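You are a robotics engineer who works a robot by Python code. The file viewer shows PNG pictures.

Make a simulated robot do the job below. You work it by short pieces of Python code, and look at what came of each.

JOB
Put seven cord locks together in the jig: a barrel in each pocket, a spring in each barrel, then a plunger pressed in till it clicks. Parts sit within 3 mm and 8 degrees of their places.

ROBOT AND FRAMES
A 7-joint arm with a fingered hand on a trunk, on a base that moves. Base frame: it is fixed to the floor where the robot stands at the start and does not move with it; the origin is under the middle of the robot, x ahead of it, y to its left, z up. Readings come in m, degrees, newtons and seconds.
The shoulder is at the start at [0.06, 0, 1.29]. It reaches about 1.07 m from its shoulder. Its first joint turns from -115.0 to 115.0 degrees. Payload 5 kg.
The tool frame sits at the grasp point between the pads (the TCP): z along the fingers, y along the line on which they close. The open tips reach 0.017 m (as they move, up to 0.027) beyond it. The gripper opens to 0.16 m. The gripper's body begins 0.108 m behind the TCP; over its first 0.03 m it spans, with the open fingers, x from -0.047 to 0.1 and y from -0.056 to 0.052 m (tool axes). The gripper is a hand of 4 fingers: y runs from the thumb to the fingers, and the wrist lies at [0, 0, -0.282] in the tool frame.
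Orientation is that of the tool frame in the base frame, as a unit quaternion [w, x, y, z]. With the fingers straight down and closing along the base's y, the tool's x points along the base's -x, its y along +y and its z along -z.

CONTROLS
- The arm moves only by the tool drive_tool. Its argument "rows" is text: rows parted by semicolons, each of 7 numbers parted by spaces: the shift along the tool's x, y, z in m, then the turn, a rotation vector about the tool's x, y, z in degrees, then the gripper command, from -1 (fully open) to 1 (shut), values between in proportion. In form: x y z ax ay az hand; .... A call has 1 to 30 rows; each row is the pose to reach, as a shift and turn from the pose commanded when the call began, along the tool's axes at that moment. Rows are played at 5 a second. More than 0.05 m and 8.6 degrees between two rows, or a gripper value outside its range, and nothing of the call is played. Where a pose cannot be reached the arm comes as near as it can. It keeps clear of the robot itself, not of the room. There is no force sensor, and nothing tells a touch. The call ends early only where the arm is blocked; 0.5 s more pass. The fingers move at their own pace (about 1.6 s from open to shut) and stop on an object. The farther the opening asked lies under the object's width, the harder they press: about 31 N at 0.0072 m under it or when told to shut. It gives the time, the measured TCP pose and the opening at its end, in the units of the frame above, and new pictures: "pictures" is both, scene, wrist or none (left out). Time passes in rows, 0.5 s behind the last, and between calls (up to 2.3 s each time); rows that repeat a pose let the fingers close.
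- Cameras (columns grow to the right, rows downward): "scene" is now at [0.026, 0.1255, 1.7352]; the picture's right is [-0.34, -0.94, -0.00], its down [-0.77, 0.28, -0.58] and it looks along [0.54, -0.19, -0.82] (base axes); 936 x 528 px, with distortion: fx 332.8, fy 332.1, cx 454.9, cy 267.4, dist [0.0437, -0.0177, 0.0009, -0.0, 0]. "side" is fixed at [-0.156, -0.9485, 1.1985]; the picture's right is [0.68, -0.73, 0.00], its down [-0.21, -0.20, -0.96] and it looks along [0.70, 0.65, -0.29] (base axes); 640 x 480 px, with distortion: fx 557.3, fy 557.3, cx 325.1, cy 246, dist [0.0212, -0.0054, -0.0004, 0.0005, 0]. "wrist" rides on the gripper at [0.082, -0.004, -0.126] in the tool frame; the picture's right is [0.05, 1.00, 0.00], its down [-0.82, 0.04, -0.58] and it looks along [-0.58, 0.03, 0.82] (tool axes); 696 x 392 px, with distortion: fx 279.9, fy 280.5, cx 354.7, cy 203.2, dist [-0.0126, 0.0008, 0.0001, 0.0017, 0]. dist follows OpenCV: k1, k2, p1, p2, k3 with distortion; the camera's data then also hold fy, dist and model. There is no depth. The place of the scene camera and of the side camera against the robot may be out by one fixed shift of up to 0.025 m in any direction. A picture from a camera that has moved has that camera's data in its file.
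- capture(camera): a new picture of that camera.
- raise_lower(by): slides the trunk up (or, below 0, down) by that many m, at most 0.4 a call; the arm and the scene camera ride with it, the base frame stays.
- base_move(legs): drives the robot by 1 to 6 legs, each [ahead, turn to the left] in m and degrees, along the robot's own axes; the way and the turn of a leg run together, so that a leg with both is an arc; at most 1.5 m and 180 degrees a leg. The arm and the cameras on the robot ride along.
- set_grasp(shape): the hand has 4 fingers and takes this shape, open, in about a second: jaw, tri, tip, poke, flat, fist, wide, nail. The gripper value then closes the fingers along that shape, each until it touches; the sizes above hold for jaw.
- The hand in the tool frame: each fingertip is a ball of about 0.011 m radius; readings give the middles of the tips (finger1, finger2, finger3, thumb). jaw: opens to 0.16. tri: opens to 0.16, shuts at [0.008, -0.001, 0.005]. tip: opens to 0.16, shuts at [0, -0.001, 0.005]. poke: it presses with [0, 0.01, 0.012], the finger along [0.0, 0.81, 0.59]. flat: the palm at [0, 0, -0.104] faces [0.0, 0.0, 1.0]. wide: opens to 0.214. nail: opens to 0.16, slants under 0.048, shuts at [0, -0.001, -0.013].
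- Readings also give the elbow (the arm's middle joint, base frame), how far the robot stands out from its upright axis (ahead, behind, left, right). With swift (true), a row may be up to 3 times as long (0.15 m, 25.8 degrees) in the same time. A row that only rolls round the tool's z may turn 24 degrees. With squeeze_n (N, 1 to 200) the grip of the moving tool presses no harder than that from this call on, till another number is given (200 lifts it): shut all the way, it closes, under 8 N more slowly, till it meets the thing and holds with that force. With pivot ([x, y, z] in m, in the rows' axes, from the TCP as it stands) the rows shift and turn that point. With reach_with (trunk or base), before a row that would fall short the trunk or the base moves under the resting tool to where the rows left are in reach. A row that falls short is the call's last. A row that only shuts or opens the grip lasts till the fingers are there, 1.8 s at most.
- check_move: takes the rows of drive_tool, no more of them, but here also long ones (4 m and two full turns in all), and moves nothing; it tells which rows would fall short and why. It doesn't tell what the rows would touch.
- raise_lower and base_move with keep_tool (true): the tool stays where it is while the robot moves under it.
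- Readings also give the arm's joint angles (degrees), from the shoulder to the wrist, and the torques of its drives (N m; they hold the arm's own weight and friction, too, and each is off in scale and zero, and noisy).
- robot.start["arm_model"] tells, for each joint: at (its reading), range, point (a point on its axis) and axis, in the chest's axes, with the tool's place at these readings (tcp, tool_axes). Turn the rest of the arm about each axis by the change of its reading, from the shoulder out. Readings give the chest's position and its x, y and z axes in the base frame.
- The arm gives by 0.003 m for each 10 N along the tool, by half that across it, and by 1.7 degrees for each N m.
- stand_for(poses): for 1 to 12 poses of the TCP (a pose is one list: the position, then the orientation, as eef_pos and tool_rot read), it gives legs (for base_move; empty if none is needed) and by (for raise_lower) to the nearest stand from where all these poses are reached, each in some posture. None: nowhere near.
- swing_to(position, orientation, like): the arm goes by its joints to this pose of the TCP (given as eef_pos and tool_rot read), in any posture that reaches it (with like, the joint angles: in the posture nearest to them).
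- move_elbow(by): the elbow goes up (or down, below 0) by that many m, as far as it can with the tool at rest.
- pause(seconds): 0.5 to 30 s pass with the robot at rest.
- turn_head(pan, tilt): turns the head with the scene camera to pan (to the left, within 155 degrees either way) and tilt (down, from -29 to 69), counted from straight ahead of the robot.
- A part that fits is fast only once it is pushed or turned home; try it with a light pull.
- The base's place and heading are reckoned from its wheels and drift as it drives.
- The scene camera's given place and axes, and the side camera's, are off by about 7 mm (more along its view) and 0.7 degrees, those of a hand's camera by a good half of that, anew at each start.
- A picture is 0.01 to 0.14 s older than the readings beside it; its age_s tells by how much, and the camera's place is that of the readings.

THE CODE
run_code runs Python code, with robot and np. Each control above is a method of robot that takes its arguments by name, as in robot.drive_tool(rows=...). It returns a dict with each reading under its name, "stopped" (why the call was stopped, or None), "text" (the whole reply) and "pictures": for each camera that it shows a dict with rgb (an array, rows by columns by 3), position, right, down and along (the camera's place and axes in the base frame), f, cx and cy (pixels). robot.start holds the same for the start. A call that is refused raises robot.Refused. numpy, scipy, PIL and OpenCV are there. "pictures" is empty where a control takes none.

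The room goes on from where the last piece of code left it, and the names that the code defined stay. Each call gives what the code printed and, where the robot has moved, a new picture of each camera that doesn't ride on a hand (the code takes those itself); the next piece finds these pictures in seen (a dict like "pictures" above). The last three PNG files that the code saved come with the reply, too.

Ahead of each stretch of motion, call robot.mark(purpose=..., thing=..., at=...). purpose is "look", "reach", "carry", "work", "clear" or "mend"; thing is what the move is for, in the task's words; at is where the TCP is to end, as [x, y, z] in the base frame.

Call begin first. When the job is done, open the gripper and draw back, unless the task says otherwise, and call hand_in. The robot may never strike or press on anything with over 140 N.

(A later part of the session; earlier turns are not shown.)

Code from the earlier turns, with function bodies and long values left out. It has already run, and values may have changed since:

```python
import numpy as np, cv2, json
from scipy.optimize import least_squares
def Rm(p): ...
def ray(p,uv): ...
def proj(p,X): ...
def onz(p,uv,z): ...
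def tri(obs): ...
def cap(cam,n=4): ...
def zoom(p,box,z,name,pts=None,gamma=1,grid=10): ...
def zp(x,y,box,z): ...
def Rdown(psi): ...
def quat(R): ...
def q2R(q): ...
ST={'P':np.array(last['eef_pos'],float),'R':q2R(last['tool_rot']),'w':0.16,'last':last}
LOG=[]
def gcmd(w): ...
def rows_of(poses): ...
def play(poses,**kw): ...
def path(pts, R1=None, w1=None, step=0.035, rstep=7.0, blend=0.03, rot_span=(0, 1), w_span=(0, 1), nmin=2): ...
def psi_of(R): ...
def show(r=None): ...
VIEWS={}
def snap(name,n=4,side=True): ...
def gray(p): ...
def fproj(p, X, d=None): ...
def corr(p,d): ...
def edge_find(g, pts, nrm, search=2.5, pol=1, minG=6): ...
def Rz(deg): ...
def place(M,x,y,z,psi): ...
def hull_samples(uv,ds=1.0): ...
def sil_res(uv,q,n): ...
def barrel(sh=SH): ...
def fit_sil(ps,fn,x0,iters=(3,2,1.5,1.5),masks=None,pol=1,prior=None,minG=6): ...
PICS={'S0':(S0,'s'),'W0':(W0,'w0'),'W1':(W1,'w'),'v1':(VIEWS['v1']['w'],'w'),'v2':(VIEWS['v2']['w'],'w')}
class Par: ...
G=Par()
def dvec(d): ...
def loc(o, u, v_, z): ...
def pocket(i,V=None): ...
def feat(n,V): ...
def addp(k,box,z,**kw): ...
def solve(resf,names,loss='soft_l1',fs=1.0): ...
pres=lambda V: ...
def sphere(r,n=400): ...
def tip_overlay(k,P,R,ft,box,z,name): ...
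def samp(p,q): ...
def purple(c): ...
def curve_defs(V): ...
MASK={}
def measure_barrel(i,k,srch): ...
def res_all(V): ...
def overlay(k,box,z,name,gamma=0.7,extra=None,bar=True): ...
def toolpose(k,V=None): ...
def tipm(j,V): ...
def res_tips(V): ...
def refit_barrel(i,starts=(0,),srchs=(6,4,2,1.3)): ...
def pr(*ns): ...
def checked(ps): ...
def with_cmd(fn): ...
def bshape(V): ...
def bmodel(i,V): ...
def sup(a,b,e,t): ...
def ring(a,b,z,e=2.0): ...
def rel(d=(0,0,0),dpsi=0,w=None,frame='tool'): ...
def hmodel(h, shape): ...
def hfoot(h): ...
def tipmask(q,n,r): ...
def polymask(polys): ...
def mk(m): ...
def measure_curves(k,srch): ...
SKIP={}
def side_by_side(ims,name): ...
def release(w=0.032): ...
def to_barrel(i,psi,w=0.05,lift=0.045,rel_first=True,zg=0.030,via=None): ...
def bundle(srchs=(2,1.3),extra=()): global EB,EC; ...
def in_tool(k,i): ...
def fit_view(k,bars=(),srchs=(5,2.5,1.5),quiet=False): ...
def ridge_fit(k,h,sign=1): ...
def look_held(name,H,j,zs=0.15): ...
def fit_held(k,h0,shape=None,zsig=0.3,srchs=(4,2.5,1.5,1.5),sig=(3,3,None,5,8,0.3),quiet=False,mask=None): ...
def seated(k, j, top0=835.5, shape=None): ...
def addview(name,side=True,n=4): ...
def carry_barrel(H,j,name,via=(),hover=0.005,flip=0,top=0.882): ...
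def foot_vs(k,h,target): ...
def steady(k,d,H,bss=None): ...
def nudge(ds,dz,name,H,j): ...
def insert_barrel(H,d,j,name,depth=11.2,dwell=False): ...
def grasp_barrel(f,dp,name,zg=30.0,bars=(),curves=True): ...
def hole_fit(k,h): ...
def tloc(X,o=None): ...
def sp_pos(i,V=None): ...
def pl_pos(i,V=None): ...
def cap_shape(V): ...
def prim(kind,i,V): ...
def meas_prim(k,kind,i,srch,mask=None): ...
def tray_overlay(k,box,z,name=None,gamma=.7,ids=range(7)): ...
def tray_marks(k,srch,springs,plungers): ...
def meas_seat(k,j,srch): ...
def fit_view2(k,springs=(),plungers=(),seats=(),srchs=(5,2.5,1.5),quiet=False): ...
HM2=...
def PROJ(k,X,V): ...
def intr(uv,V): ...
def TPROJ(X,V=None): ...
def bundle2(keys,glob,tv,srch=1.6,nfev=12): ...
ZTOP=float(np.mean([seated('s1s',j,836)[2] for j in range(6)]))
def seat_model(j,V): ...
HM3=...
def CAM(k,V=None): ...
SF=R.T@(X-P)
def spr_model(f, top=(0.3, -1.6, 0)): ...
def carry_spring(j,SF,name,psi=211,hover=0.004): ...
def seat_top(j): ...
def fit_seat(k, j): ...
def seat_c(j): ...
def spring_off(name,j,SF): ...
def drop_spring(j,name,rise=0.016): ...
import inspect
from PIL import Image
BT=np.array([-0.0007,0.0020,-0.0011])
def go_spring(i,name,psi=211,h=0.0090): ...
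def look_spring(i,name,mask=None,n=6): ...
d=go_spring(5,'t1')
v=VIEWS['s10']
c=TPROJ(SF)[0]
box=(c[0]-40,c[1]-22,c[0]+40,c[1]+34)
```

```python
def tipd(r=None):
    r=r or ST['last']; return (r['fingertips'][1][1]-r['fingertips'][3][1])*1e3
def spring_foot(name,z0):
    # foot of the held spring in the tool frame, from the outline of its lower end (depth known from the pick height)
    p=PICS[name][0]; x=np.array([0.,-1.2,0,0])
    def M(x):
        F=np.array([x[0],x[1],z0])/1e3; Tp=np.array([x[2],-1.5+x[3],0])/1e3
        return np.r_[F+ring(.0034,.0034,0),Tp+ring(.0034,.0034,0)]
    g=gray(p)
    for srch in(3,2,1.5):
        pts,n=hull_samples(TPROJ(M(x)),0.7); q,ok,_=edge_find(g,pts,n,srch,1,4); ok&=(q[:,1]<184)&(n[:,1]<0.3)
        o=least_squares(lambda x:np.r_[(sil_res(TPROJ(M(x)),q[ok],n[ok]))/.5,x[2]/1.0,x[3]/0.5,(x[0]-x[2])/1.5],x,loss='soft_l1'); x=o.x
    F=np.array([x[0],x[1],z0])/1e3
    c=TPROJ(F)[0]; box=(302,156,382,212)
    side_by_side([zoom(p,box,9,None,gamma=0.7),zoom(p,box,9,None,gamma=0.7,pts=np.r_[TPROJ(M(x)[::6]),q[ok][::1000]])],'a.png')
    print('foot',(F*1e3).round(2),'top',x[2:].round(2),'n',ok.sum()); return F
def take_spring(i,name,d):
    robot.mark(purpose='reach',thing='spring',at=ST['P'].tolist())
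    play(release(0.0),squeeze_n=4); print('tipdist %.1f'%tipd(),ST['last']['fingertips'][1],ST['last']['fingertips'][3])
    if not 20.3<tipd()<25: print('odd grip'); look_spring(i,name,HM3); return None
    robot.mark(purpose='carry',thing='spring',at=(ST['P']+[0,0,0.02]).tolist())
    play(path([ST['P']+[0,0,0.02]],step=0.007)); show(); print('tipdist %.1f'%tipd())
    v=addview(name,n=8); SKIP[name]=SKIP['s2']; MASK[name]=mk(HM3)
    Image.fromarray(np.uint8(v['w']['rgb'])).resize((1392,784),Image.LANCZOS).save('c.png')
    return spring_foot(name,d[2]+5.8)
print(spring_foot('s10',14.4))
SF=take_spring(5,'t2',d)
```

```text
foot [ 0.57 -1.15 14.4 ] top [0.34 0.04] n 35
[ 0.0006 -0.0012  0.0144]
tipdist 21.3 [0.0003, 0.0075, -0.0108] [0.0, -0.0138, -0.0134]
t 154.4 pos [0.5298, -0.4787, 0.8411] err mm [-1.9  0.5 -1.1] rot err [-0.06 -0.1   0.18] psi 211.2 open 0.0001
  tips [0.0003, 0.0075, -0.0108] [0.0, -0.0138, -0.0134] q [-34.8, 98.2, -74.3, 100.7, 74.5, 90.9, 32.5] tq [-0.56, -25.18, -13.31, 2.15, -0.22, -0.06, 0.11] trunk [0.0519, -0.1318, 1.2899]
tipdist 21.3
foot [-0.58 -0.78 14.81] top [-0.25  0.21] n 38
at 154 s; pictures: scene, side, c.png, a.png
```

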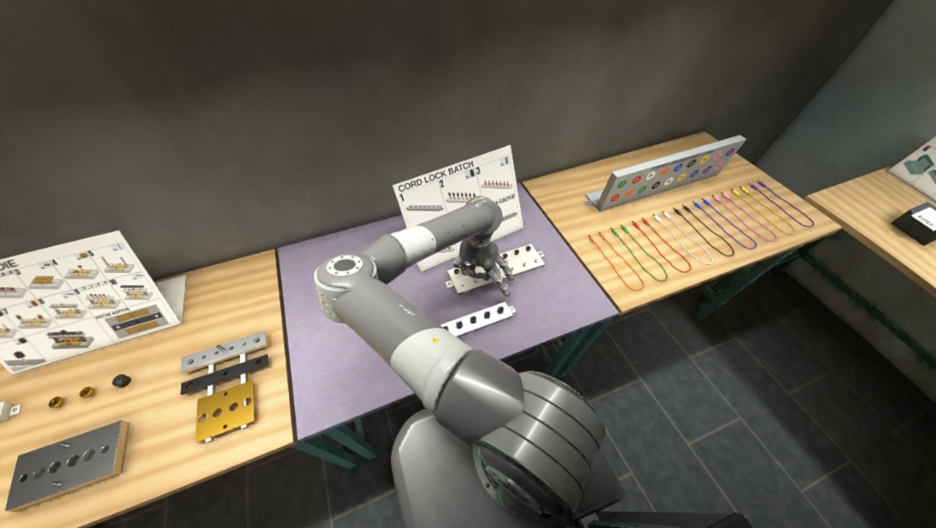

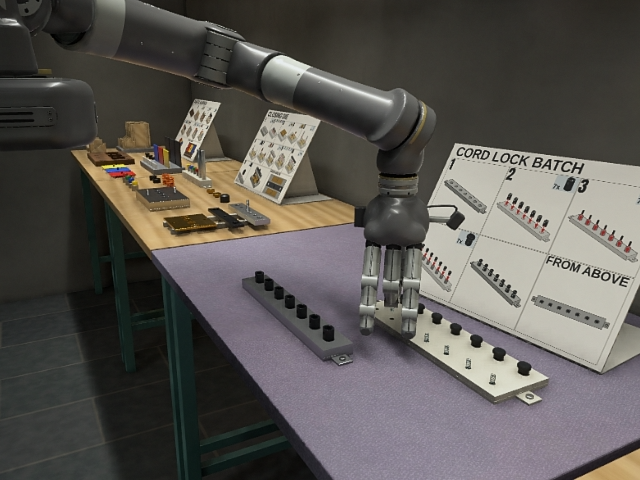

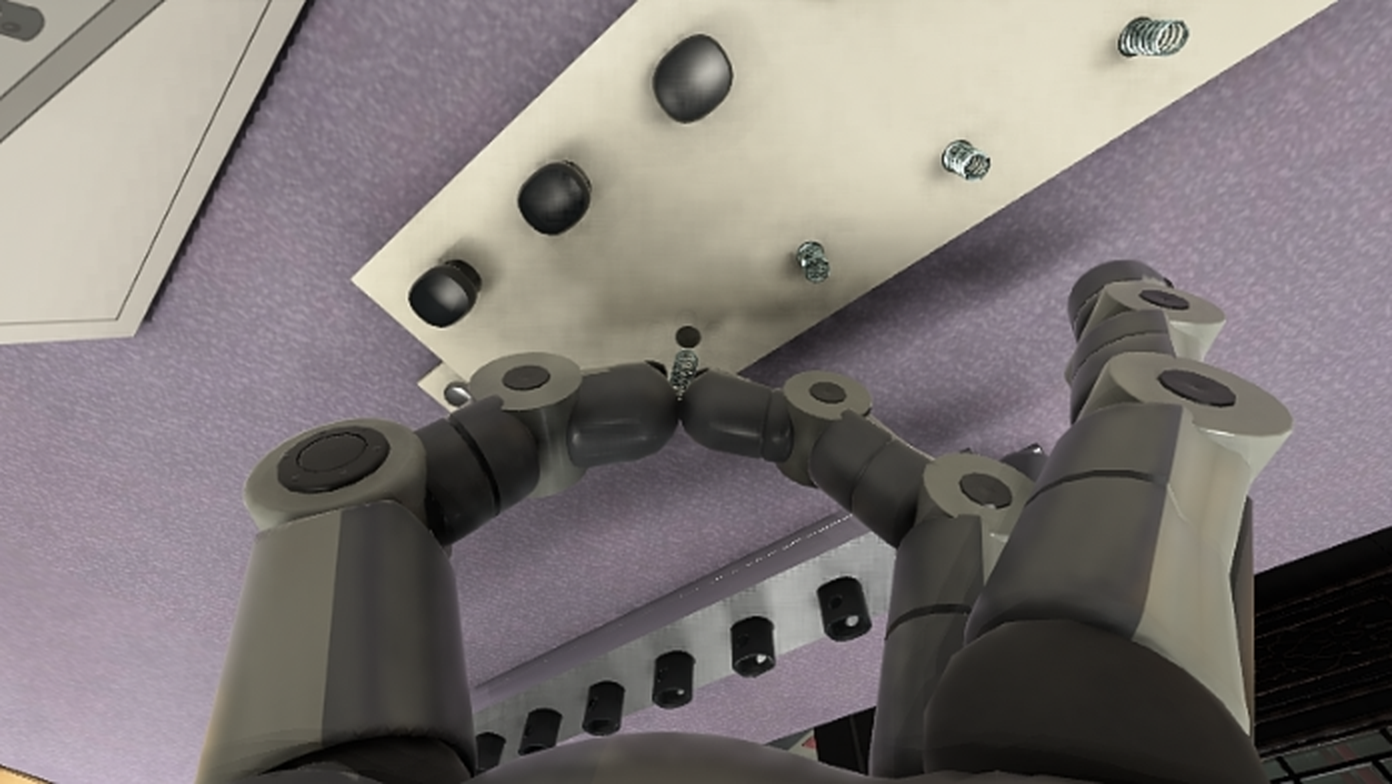

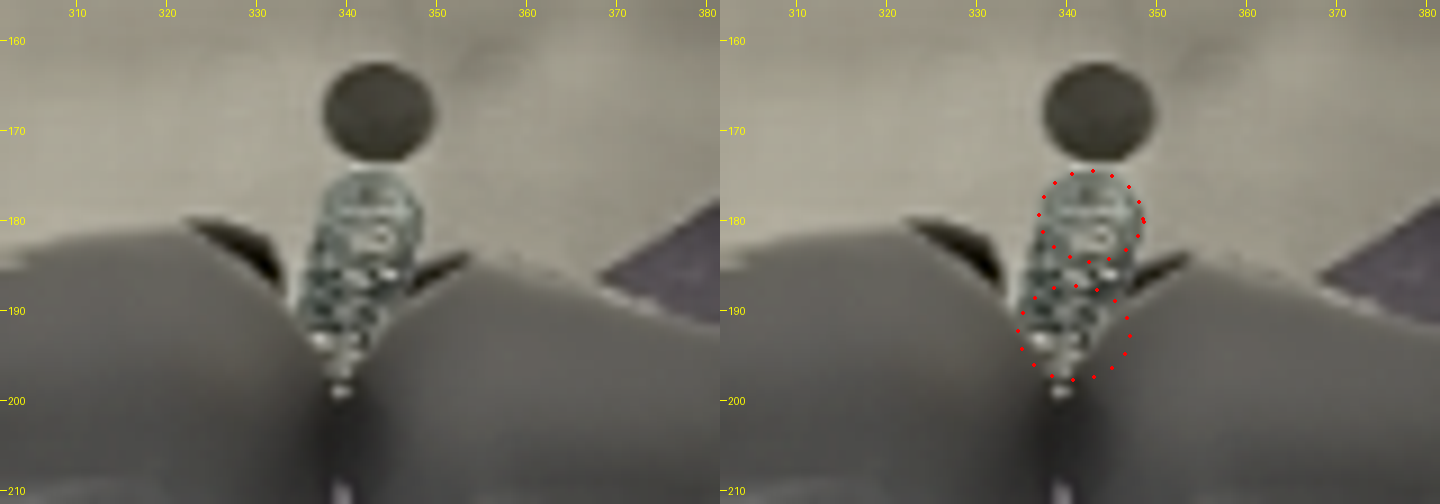

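```python
def hover_view(name,j,SF):
    d,P=spring_off(name,j,SF); v=VIEWS[name]
    c=PROJ(name,seat_c(j),G.v)[0]; box=(c[0]-30,c[1]-26,c[0]+30,c[1]+26)
    side_by_side([zoom(v['w'],box,11,None,gamma=0.6),zoom(v['w'],box,11,None,gamma=0.6,pts=np.r_[PROJ(name,seat_model(j,G.v)[::4],G.v),TPROJ(SF+ring(.0034,.0034,0)[::6])])],'a.png')
    return d,P
carry_spring(5,SF,'t3'); print('tipdist %.1f'%tipd()); d,P=hover_view('t3',5,SF)
```

```text
rows 15
t 157.5 pos [0.4745, -0.2456, 0.8532] err mm [ 0.1  0.8 -3.6] rot err [0.06 0.1  0.08] psi 211.1 open 0.0001
  tips [0.0003, 0.0075, -0.0108] [0.0, -0.0138, -0.0134] q [-71.8, 94.6, -67.8, 128.8, 81.0, 90.5, 41.0] tq [-0.95, -19.92, -12.87, 3.93, -0.22, -0.14, 0.1] trunk [0.0519, -0.1315, 1.29]
tipdist 21.3
t3 tool [ 474.48 -246.06  854.61] bias [ 0.12  0.34 -2.2 ] seat offset None FOOT-RIM [ 0.92 -0.11 -3.79] nails over rim 18.10
at 158 s; pictures: scene, side, a.png
```

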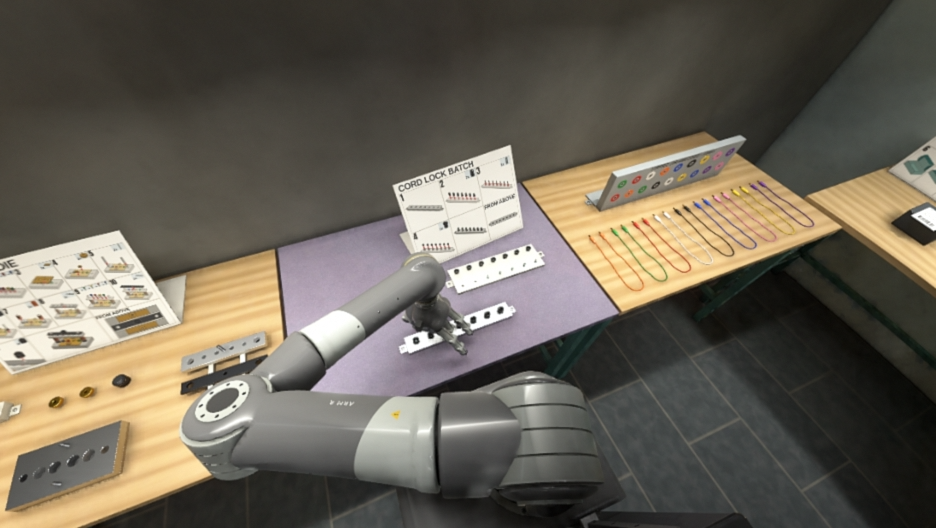

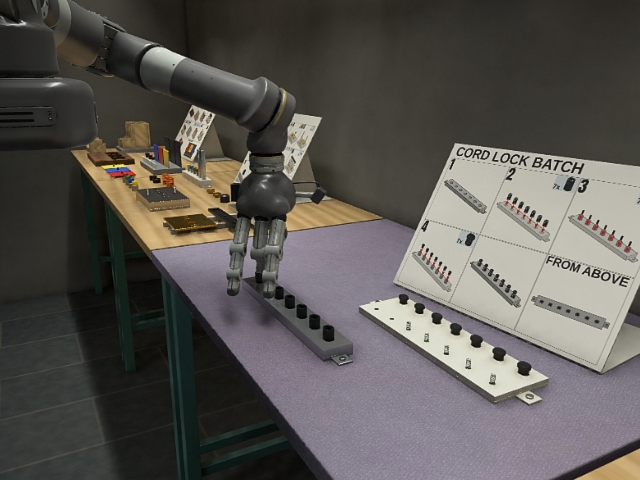

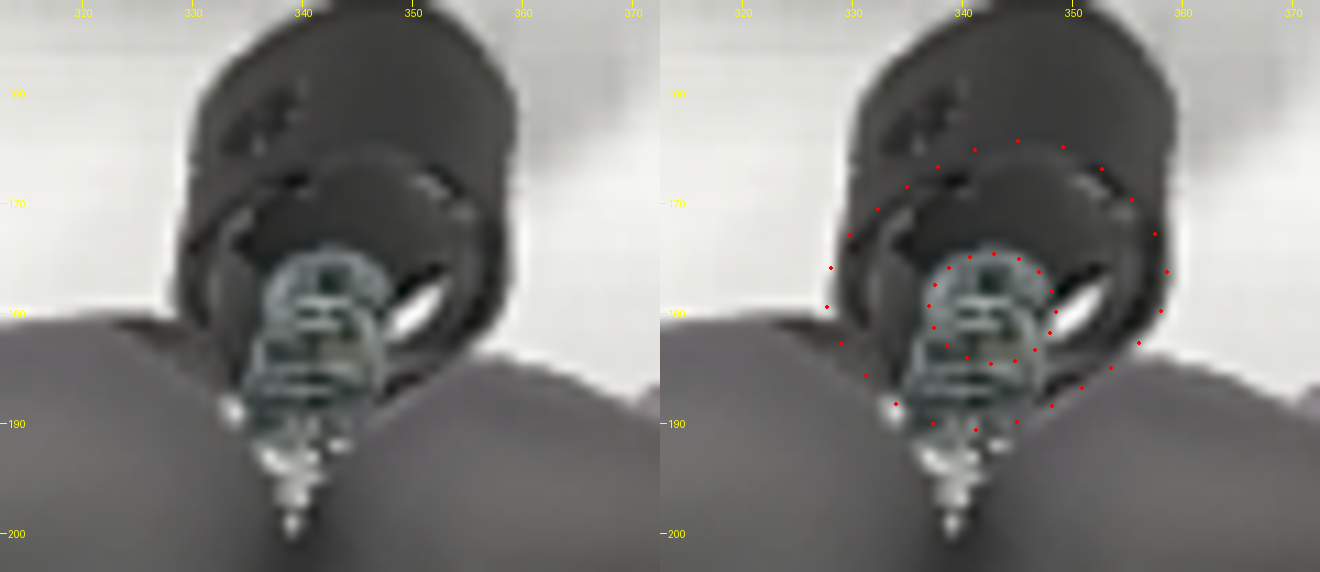

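```python
def lower_spring(j,name,d,P,SF,gain=0.8):
    dz=P[2]*1e3-0.5-ZTOP-0.6
    T=rel((-d[0]*gain,-d[1]*gain,dz))[0]; M=rel((-d[0]*gain,-d[1]*gain,4))[0]
    robot.mark(purpose='carry',thing='spring',at=(P+ST['R']@np.array([-d[0],-d[1],dz])/1e3).tolist())
    play(path([M,T],step=0.0065,blend=0.002)); show(); print('tipdist %.1f'%tipd())
    v=addview(name,n=6); SKIP[name]=SKIP['s2']; MASK[name]=mk(HM3)
    return hover_view(name,j,SF)
d,P=lower_spring(5,'t4',d,P,SF)
```

```text
t 158.6 pos [0.4731, -0.2447, 0.838] err mm [-0.8  1.1 -1.3] rot err [0.06 0.1  0.08] psi 211.1 open 0.0001
  tips [0.0003, 0.0075, -0.0108] [0.0, -0.0138, -0.0134] q [-72.0, 96.1, -65.9, 127.9, 83.6, 89.7, 41.6] tq [-1.04, -19.09, -11.94, 4.58, -0.12, -0.19, -0.02] trunk [0.0519, -0.1316, 1.29]
tipdist 21.3
t4 tool [ 473.8  -243.99  838.13] bias [-0.1   1.82 -1.19] seat offset None FOOT-RIM [-1.23 -0.67 12.69] nails over rim 1.62
at 159 s; pictures: scene, side, a.png
```

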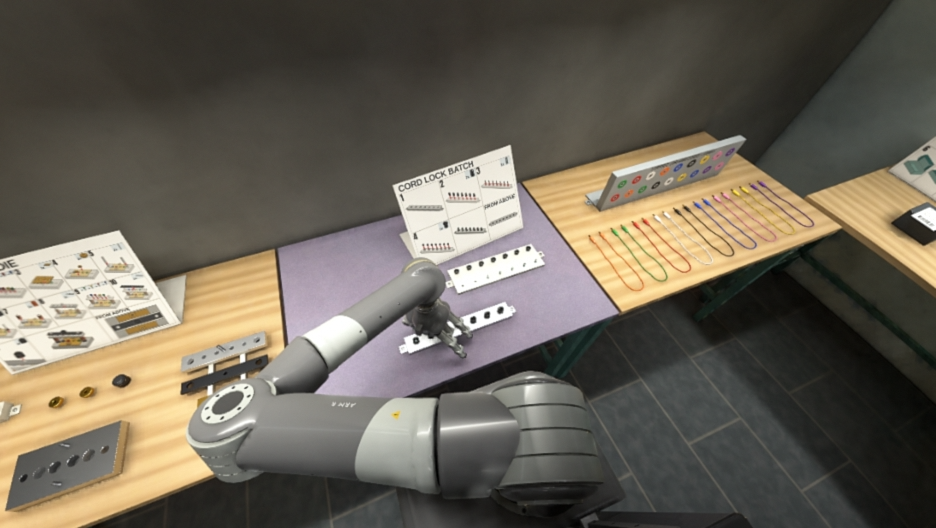

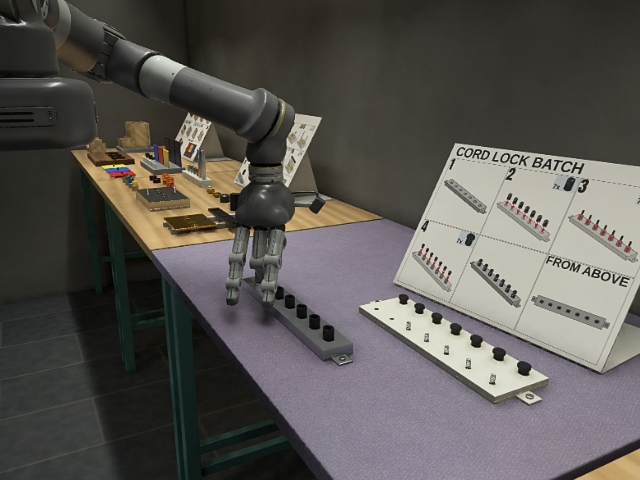

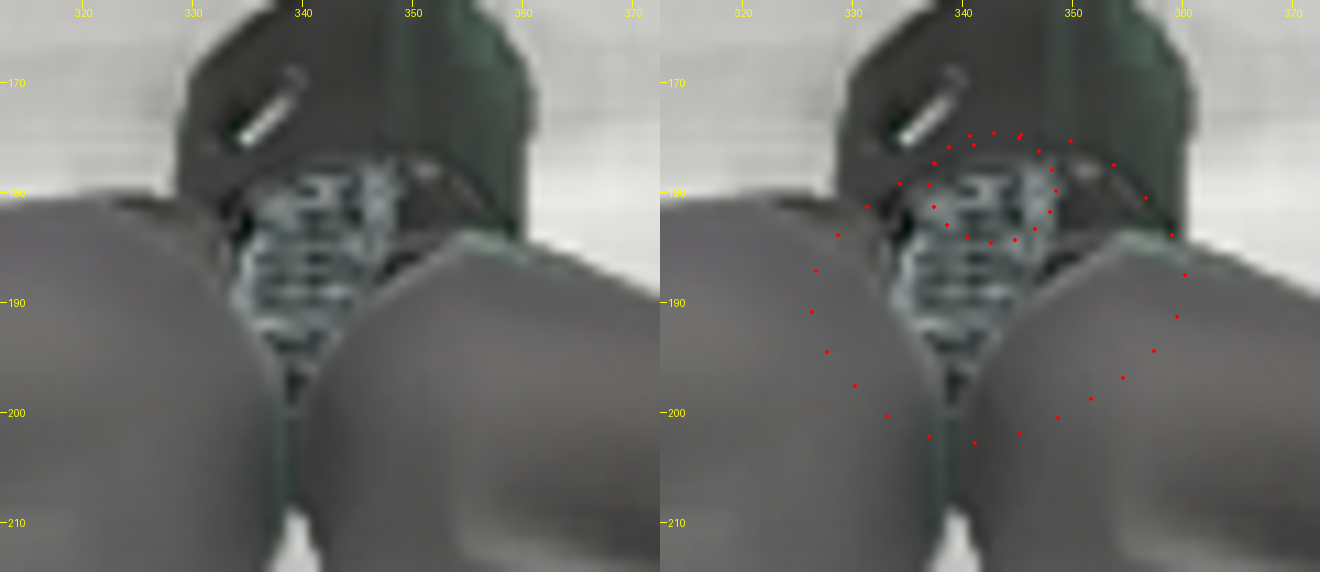

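```python
def settle_drop(j,name,d,P,thr=0.9):
    if np.hypot(d[0],d[1])>thr:
        dz=max(0,P[2]*1e3-0.5-ZTOP-0.9)
        robot.mark(purpose='carry',thing='spring',at=(P+ST['R']@np.array([-d[0],-d[1],dz])/1e3).tolist())
        play([rel((-d[0]*.9,-d[1]*.9,dz))])
        v=addview(name+'a',n=4); SKIP[name+'a']=SKIP['s2']; MASK[name+'a']=mk(HM3); d,P=hover_view(name+'a',j,SF)
        if np.hypot(d[0],d[1])>1.8: print('still off'); return
    drop_spring(j,name)
settle_drop(5,'t5',d,P)
```

```text
t5a tool [ 472.82 -244.89  836.79] bias [-1.14  2.18 -1.81] seat offset None FOOT-RIM [-0.97  0.63 14.03] nails over rim 0.28
t 161.1 pos [0.4725, -0.245, 0.8502] err mm [-1.5  2.1 -4.4] rot err [0.06 0.1  0.08] psi 211.1 open 0.0146
  tips [-0.0002, 0.0192, -0.0105] [-0.0006, -0.0202, -0.0127] q [-72.1, 95.0, -67.5, 129.0, 81.6, 90.6, 40.9] tq [-0.54, -18.97, -11.44, 3.96, -0.15, -0.2, 0.08] trunk [0.0508, -0.1306, 1.2878]
at 161 s; pictures: scene, side, a.png, b.png
```

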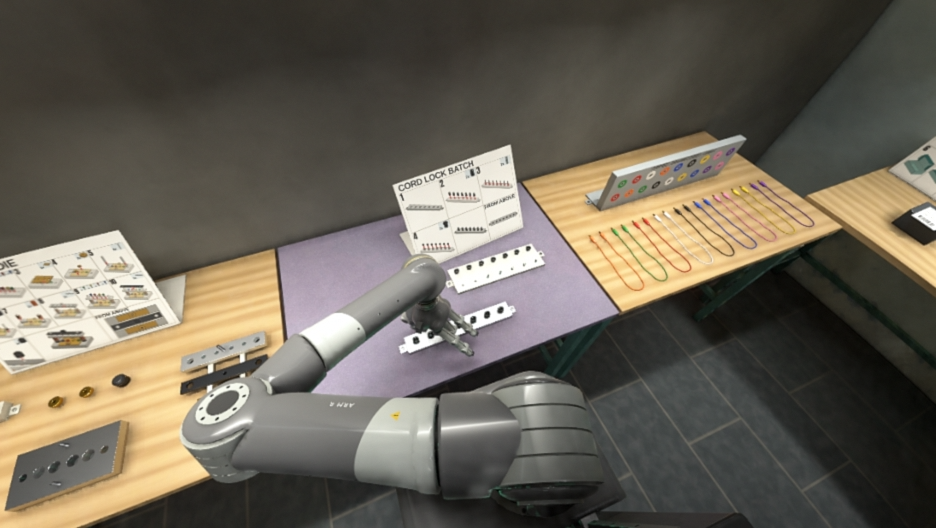

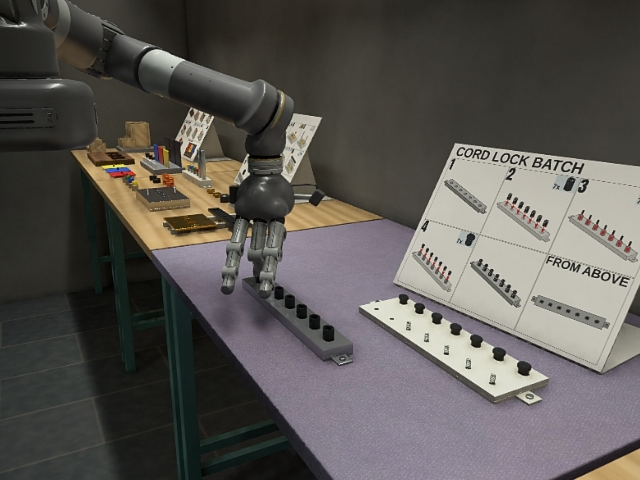

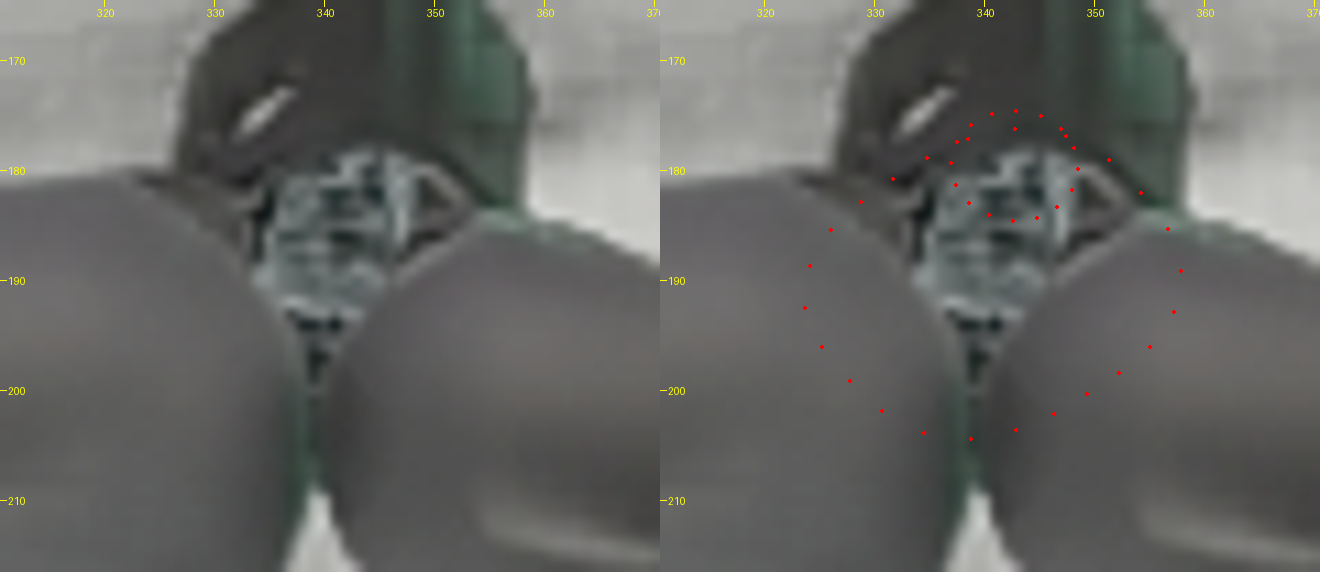

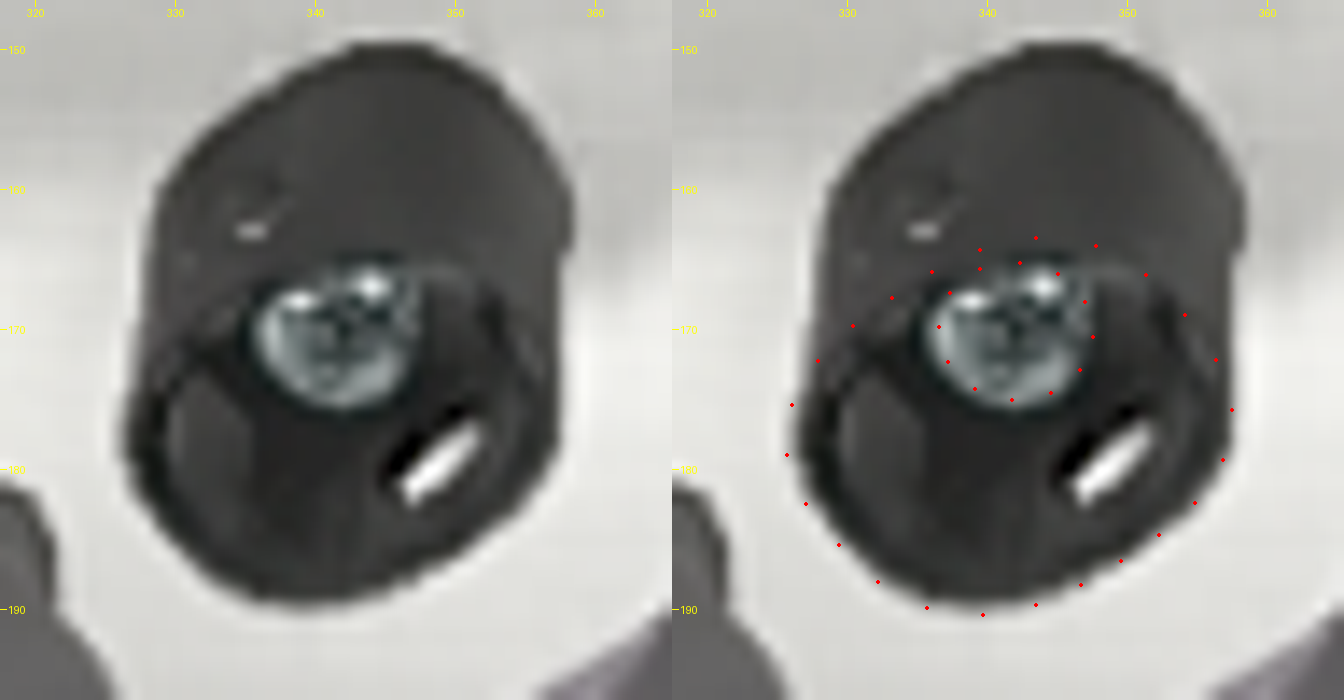

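```python
for k in('s13','t5'):
    P,R=toolpose(k); print(k,(P*1e3).round(2),((P-VIEWS[k]['cmdP'])*1e3).round(2),VIEWS[k]['r']['chest position'])
v=VIEWS['s13']; c=PROJ('s13',seat_c(6),G.v)[0]; box=(c[0]-24,c[1]-30,c[0]+24,c[1]+20)
side_by_side([zoom(v['w'],box,14,None,gamma=0.6),zoom(v['w'],box,14,None,gamma=0.6,pts=PROJ('s13',np.r_[seat_model(6,G.v)[::4],seat_c(6)+ring(.0034,.0034,-0.009)[::8]],G.v))],'b.png')
BT=np.array([-0.0002,0.0019,-0.0011])
d=go_spring(4,'u1')
```

```text
s13 [ 488.2  -201.49  852.8 ] [-1.08  1.78 -2.79] [0.0527, -0.1301, 1.2876]
t5 [ 472.53 -244.53  850.95] [-1.43  2.54 -3.65] [0.0508, -0.1306, 1.2878]
rows 16
t 164.6 pos [0.5149, -0.5214, 0.8215] err mm [-1.4  0.1 -0.7] rot err [0.06 0.1  0.08] psi 211.1 open 0.0146
  tips [-0.0002, 0.0192, -0.0105] [-0.0006, -0.0202, -0.0127] q [-28.8, 101.3, -74.8, 96.1, 76.1, 91.2, 30.4] tq [-1.28, -26.21, -13.65, 3.09, -0.08, -0.23, 0.1] trunk [0.0524, -0.1309, 1.2899]
u1 tool [ 515.79 -519.52  821.42] +- [0.08 0.06 0.03] bias [-0.49  1.97 -0.78] [-0.03  0.1   0.05] rms 0.41 [('Jbd', 50), ('Jca', 5), ('Tbd', 44), ('Tdc', 7), ('Tca', 65)] [('sh1', 29), ('sh2', 23), ('sh3', 19), ('pc3', 72), ('pc4', 69), ('pc5', 61), ('pc6', 28)] []
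hole in tool [ 0.21 -1.63  9.32]
at 165 s; pictures: scene, side, b.png, a.png, c.png
```

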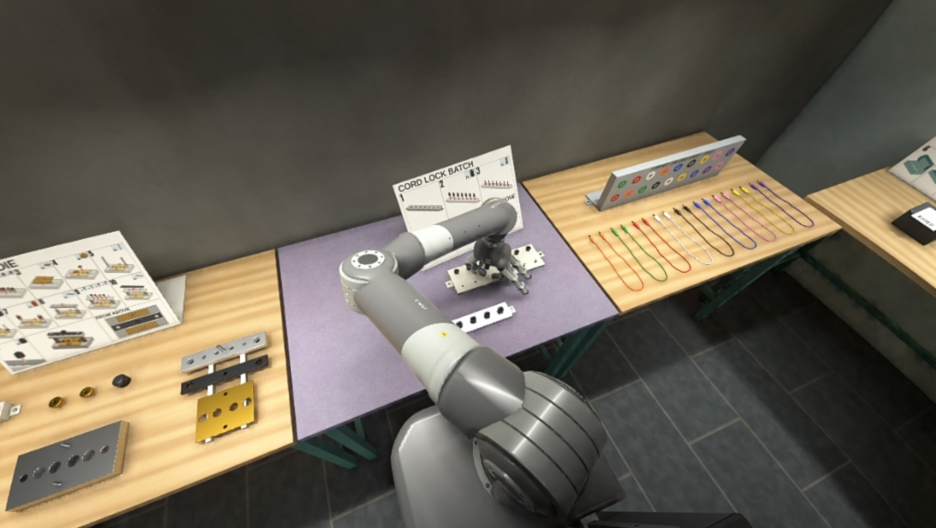

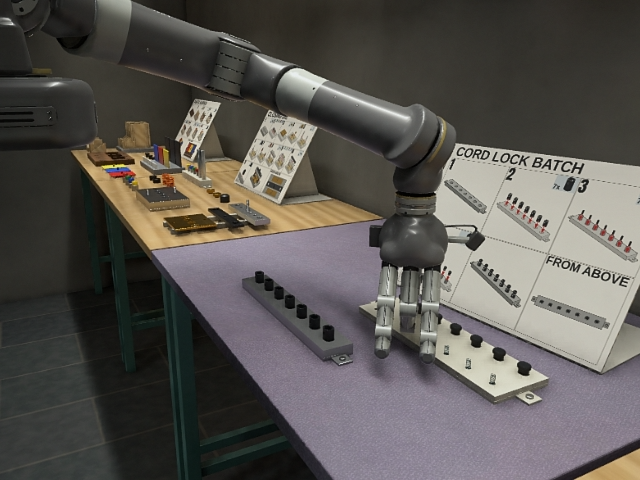

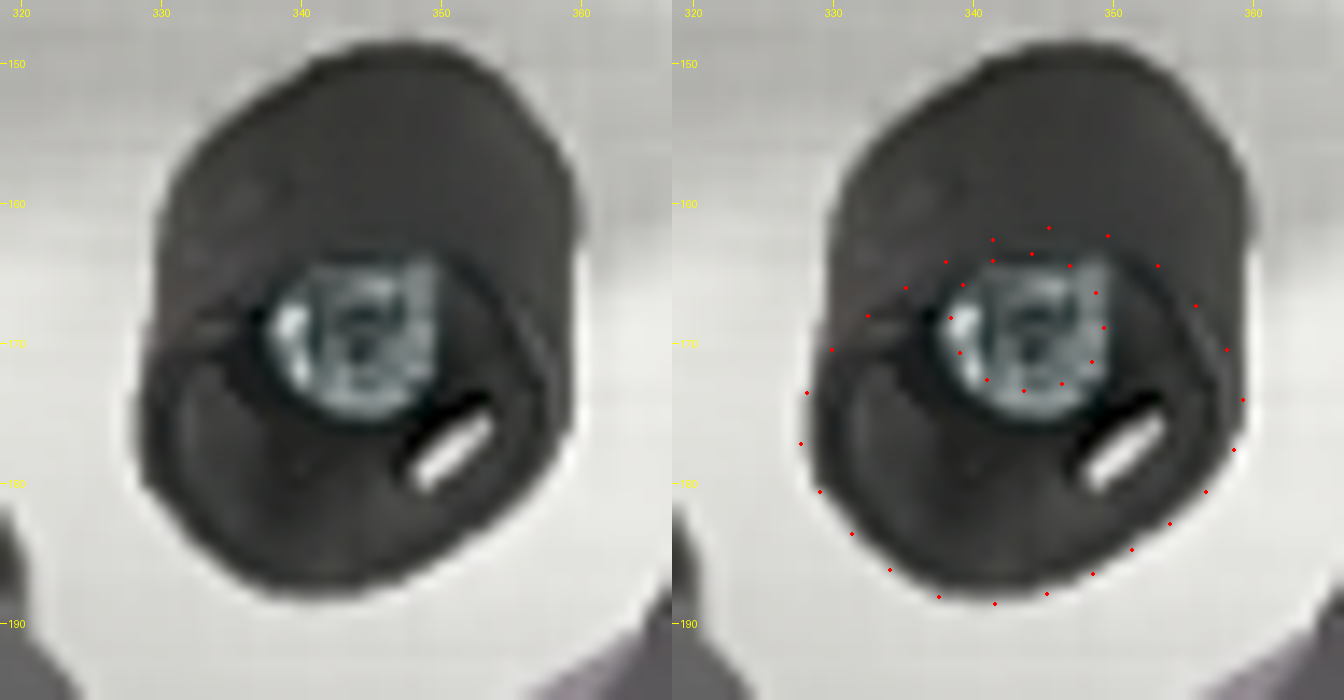

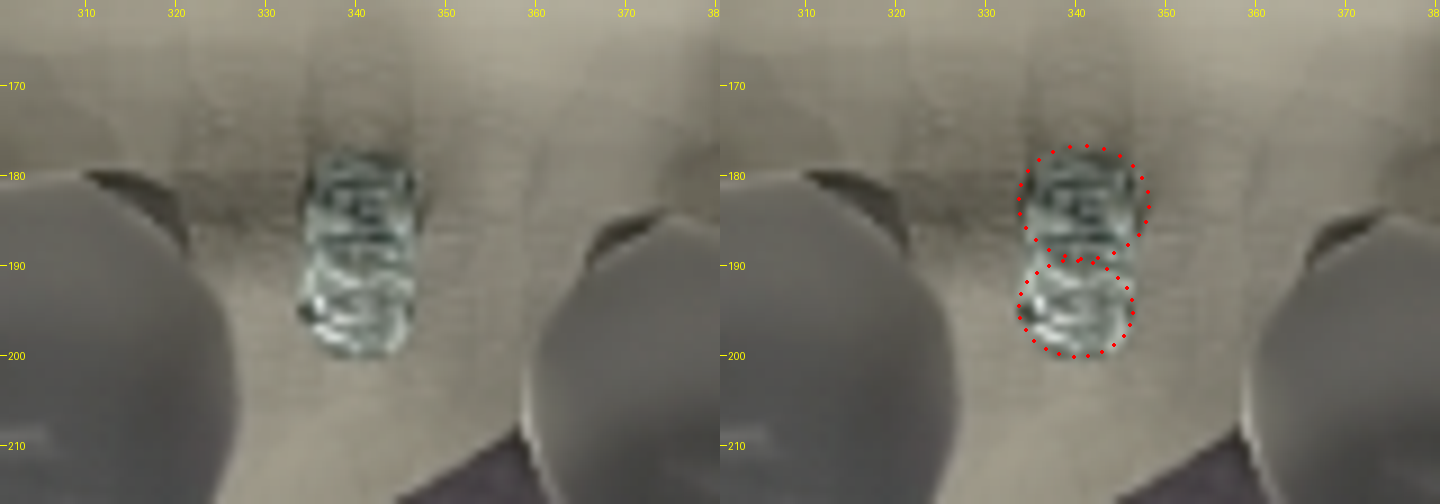

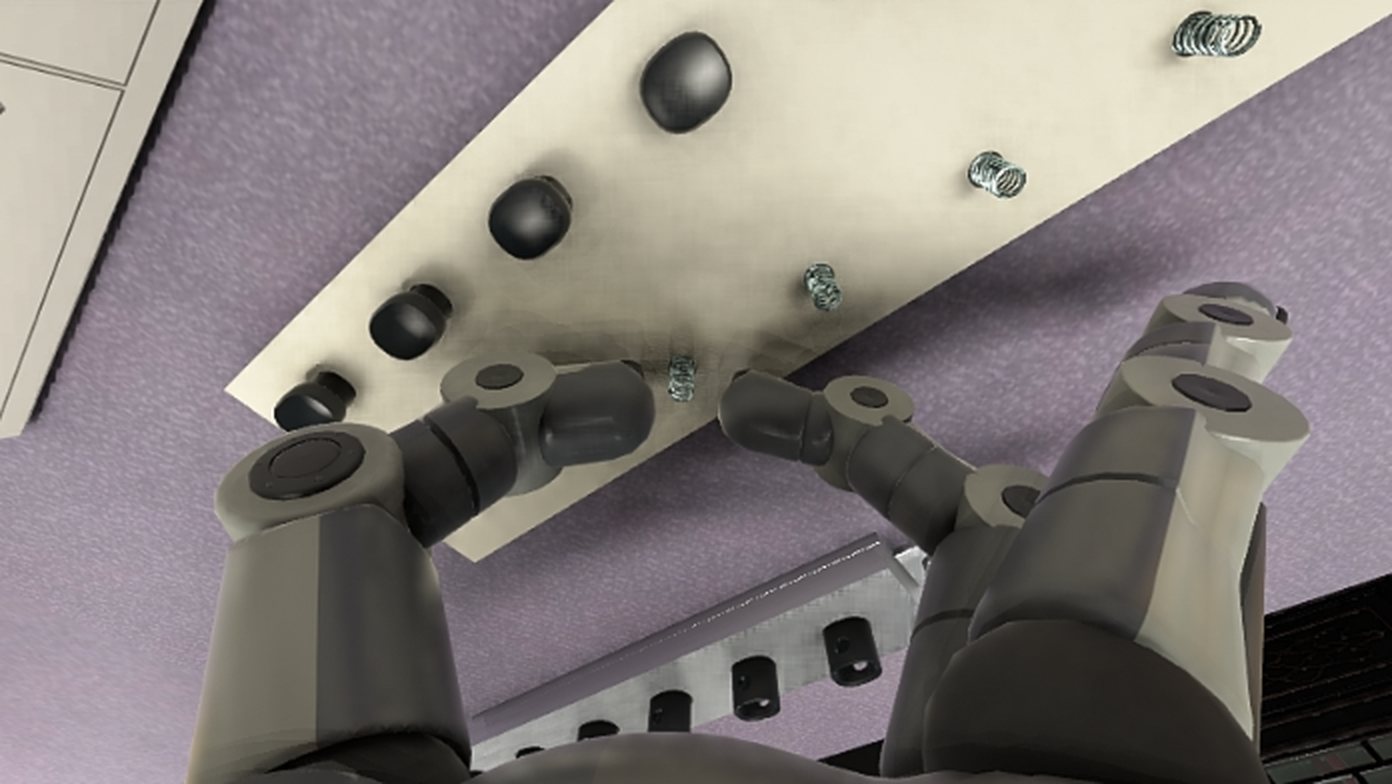

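```python
SF=take_spring(4,'u2',d)
Image.open('a.png').save('b.png')
if SF is not None and abs(SF[0])<0.002 and abs(SF[1]+0.0013)<0.0018:
    carry_spring(4,SF,'u3'); print('tipdist %.1f'%tipd()); d,P=hover_view('u3',4,SF)
```

```text
tipdist 23.5 [0.0002, 0.0092, -0.0112] [0.0005, -0.0143, -0.0135]
t 167.0 pos [0.5166, -0.5213, 0.8406] err mm [ 0.3  0.2 -1.6] rot err [0.06 0.1  0.08] psi 211.1 open 0.0001
  tips [-0.0007, 0.0082, -0.0115] [-0.0003, -0.0143, -0.0135] q [-28.9, 99.3, -75.5, 97.3, 73.9, 91.9, 29.7] tq [-0.79, -25.89, -13.6, 1.98, -0.22, -0.08, 0.16] trunk [0.0524, -0.1311, 1.2899]
tipdist 22.5
foot [-0.54 -1.98 15.12] top [-0.02 -0.74] n 37
rows 15
t 170.2 pos [0.4564, -0.2887, 0.855] err mm [-2.   0.6 -2.1] rot err [0.06 0.1  0.08] psi 211.1 open 0.0001
  tips [-0.0007, 0.0082, -0.0115] [-0.0003, -0.0143, -0.0135] q [-65.6, 95.2, -68.1, 129.4, 81.0, 91.5, 33.6] tq [-1.18, -18.99, -12.3, 4.12, -0.1, -0.14, 0.05] trunk [0.0517, -0.1307, 1.2887]
tipdist 22.5
u3 tool [ 457.12 -287.98  854.8 ] bias [-1.26  1.34 -2.33] seat offset None FOOT-RIM [-0.7   0.52 -3.66] nails over rim 18.29
at 170 s; pictures: scene, side, c.png, b.png, a.png
```

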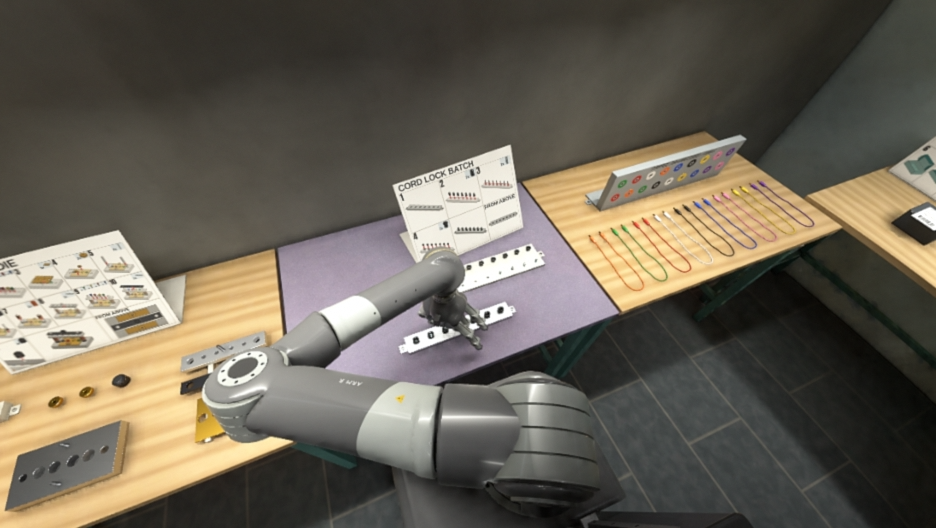

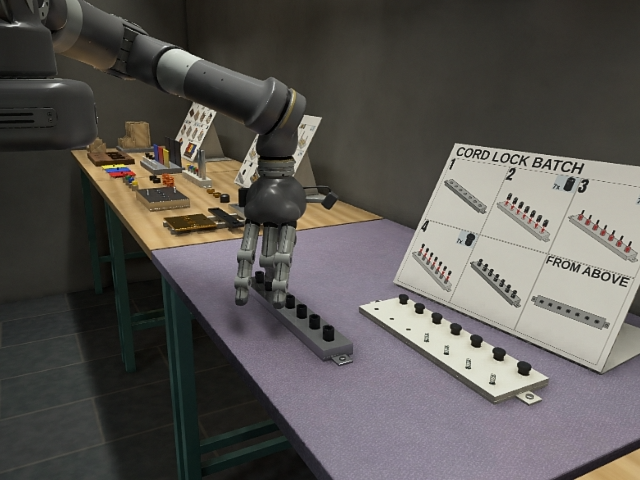

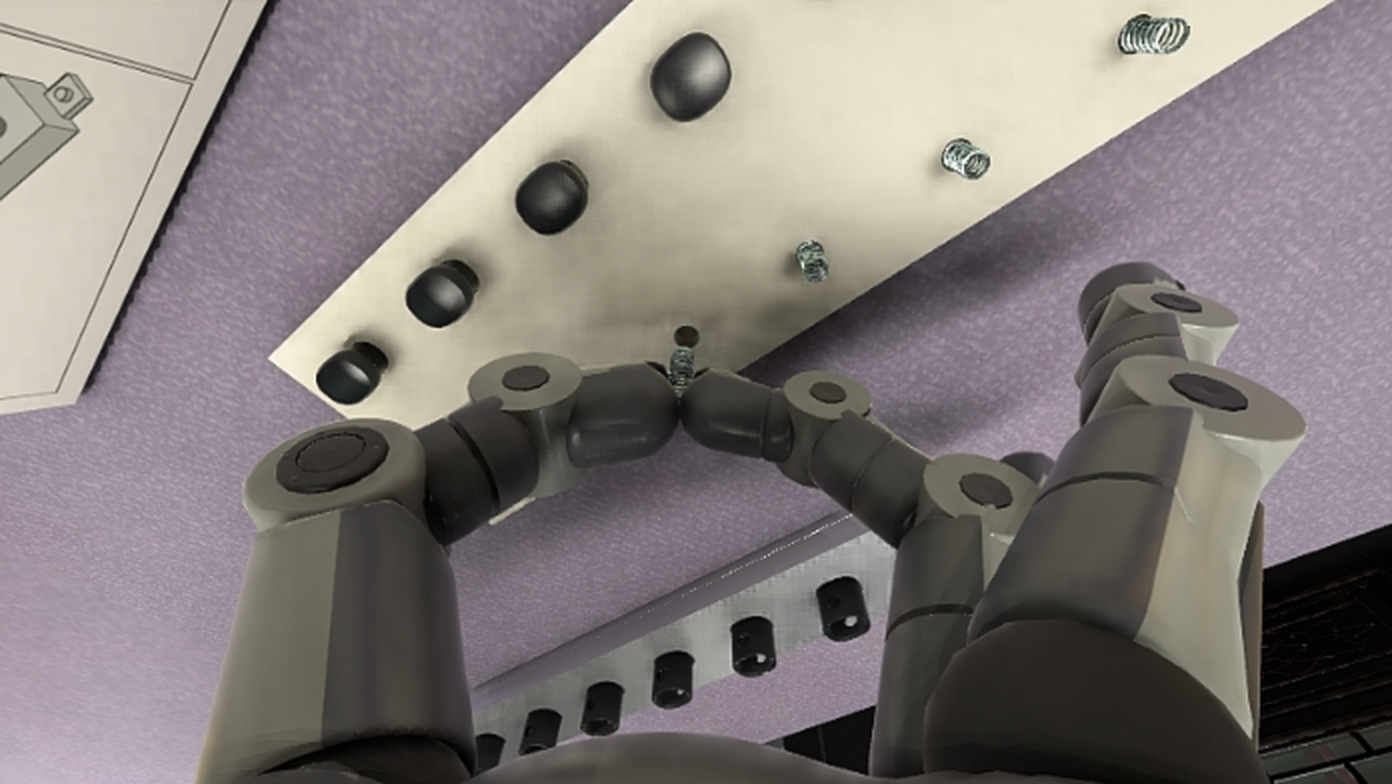

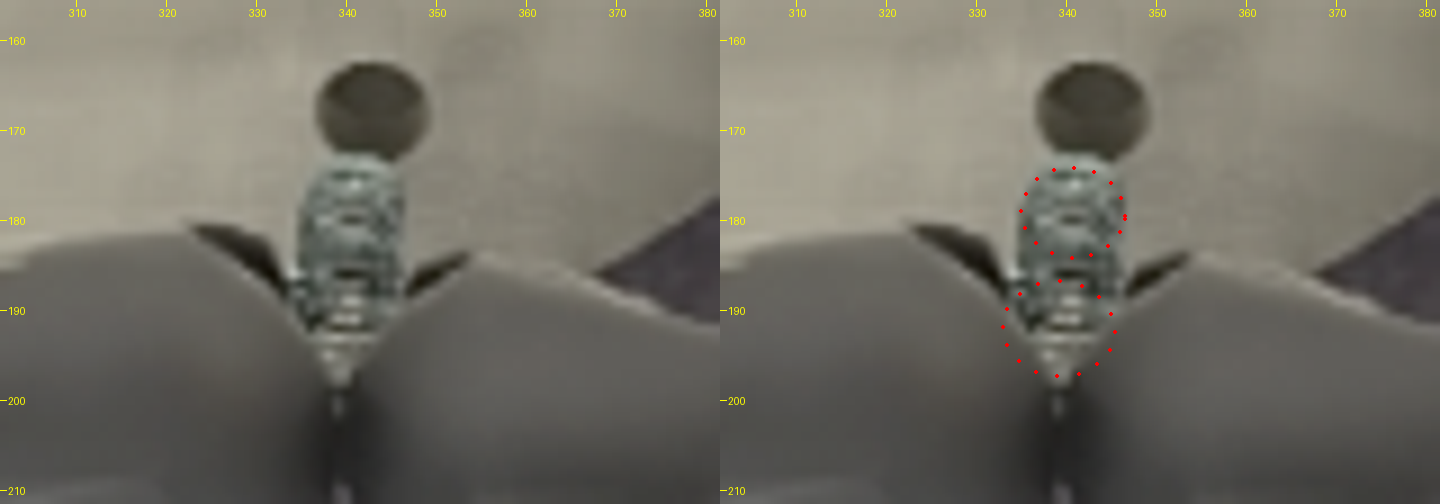

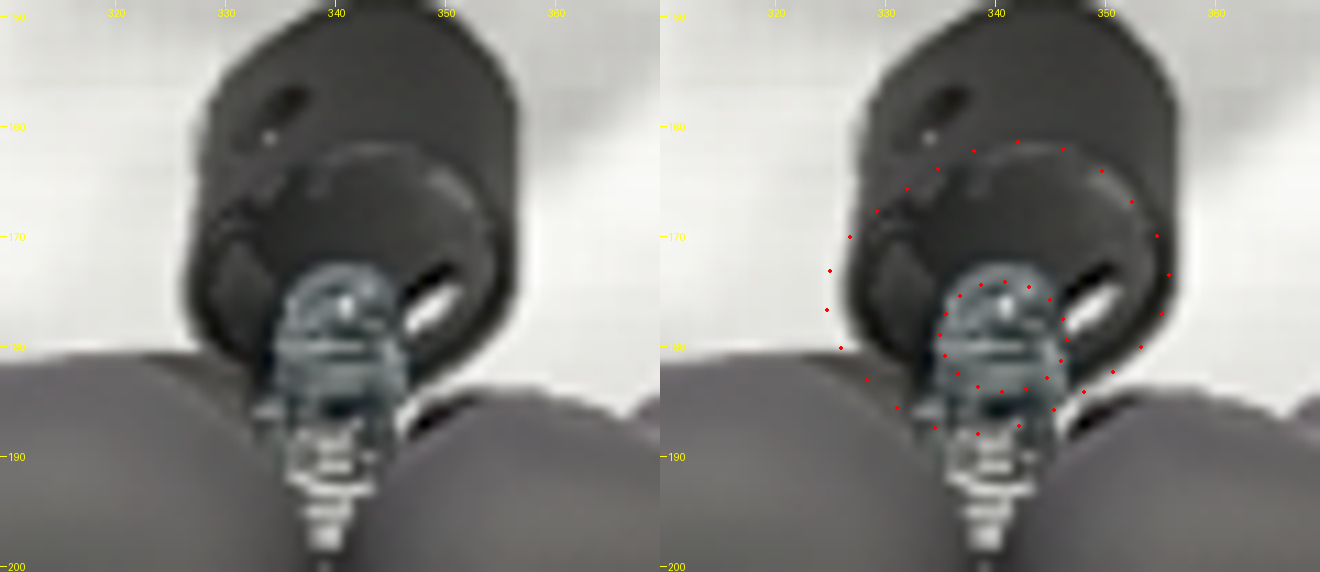

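```python
SF[0]=0.0005
d,P=lower_spring(4,'u4',np.zeros(3),P,SF)
if np.hypot(d[0],d[1])<1.4: drop_spring(4,'u5')
```

```text
t 171.3 pos [0.4582, -0.2886, 0.837] err mm [-0.2  0.7 -2.4] rot err [0.11 0.2  0.08] psi 211.1 open 0.0001
  tips [-0.0007, 0.0082, -0.0115] [-0.0003, -0.0143, -0.0135] q [-65.2, 96.8, -66.3, 128.2, 83.5, 90.8, 34.1] tq [-1.31, -18.76, -11.69, 4.85, -0.13, -0.21, -0.01] trunk [0.0518, -0.1307, 1.2887]
tipdist 22.5
u4 tool [ 457.93 -288.68  837.72] bias [-0.45  0.64 -1.72] seat offset None FOOT-RIM [ 1.37  0.15 13.42] nails over rim 1.21
t 173.2 pos [0.4575, -0.2877, 0.8524] err mm [-0.9  1.6 -3. ] rot err [0.06 0.1  0.08] psi 211.1 open 0.015
  tips [0.0006, 0.0187, -0.0112] [-0.0007, -0.0213, -0.0146] q [-65.6, 95.9, -68.0, 129.3, 81.5, 91.9, 33.5] tq [-0.82, -19.81, -12.1, 3.87, -0.22, -0.09, 0.04] trunk [0.0512, -0.1309, 1.2889]
at 173 s; pictures: scene, side, a.png, b.png
```

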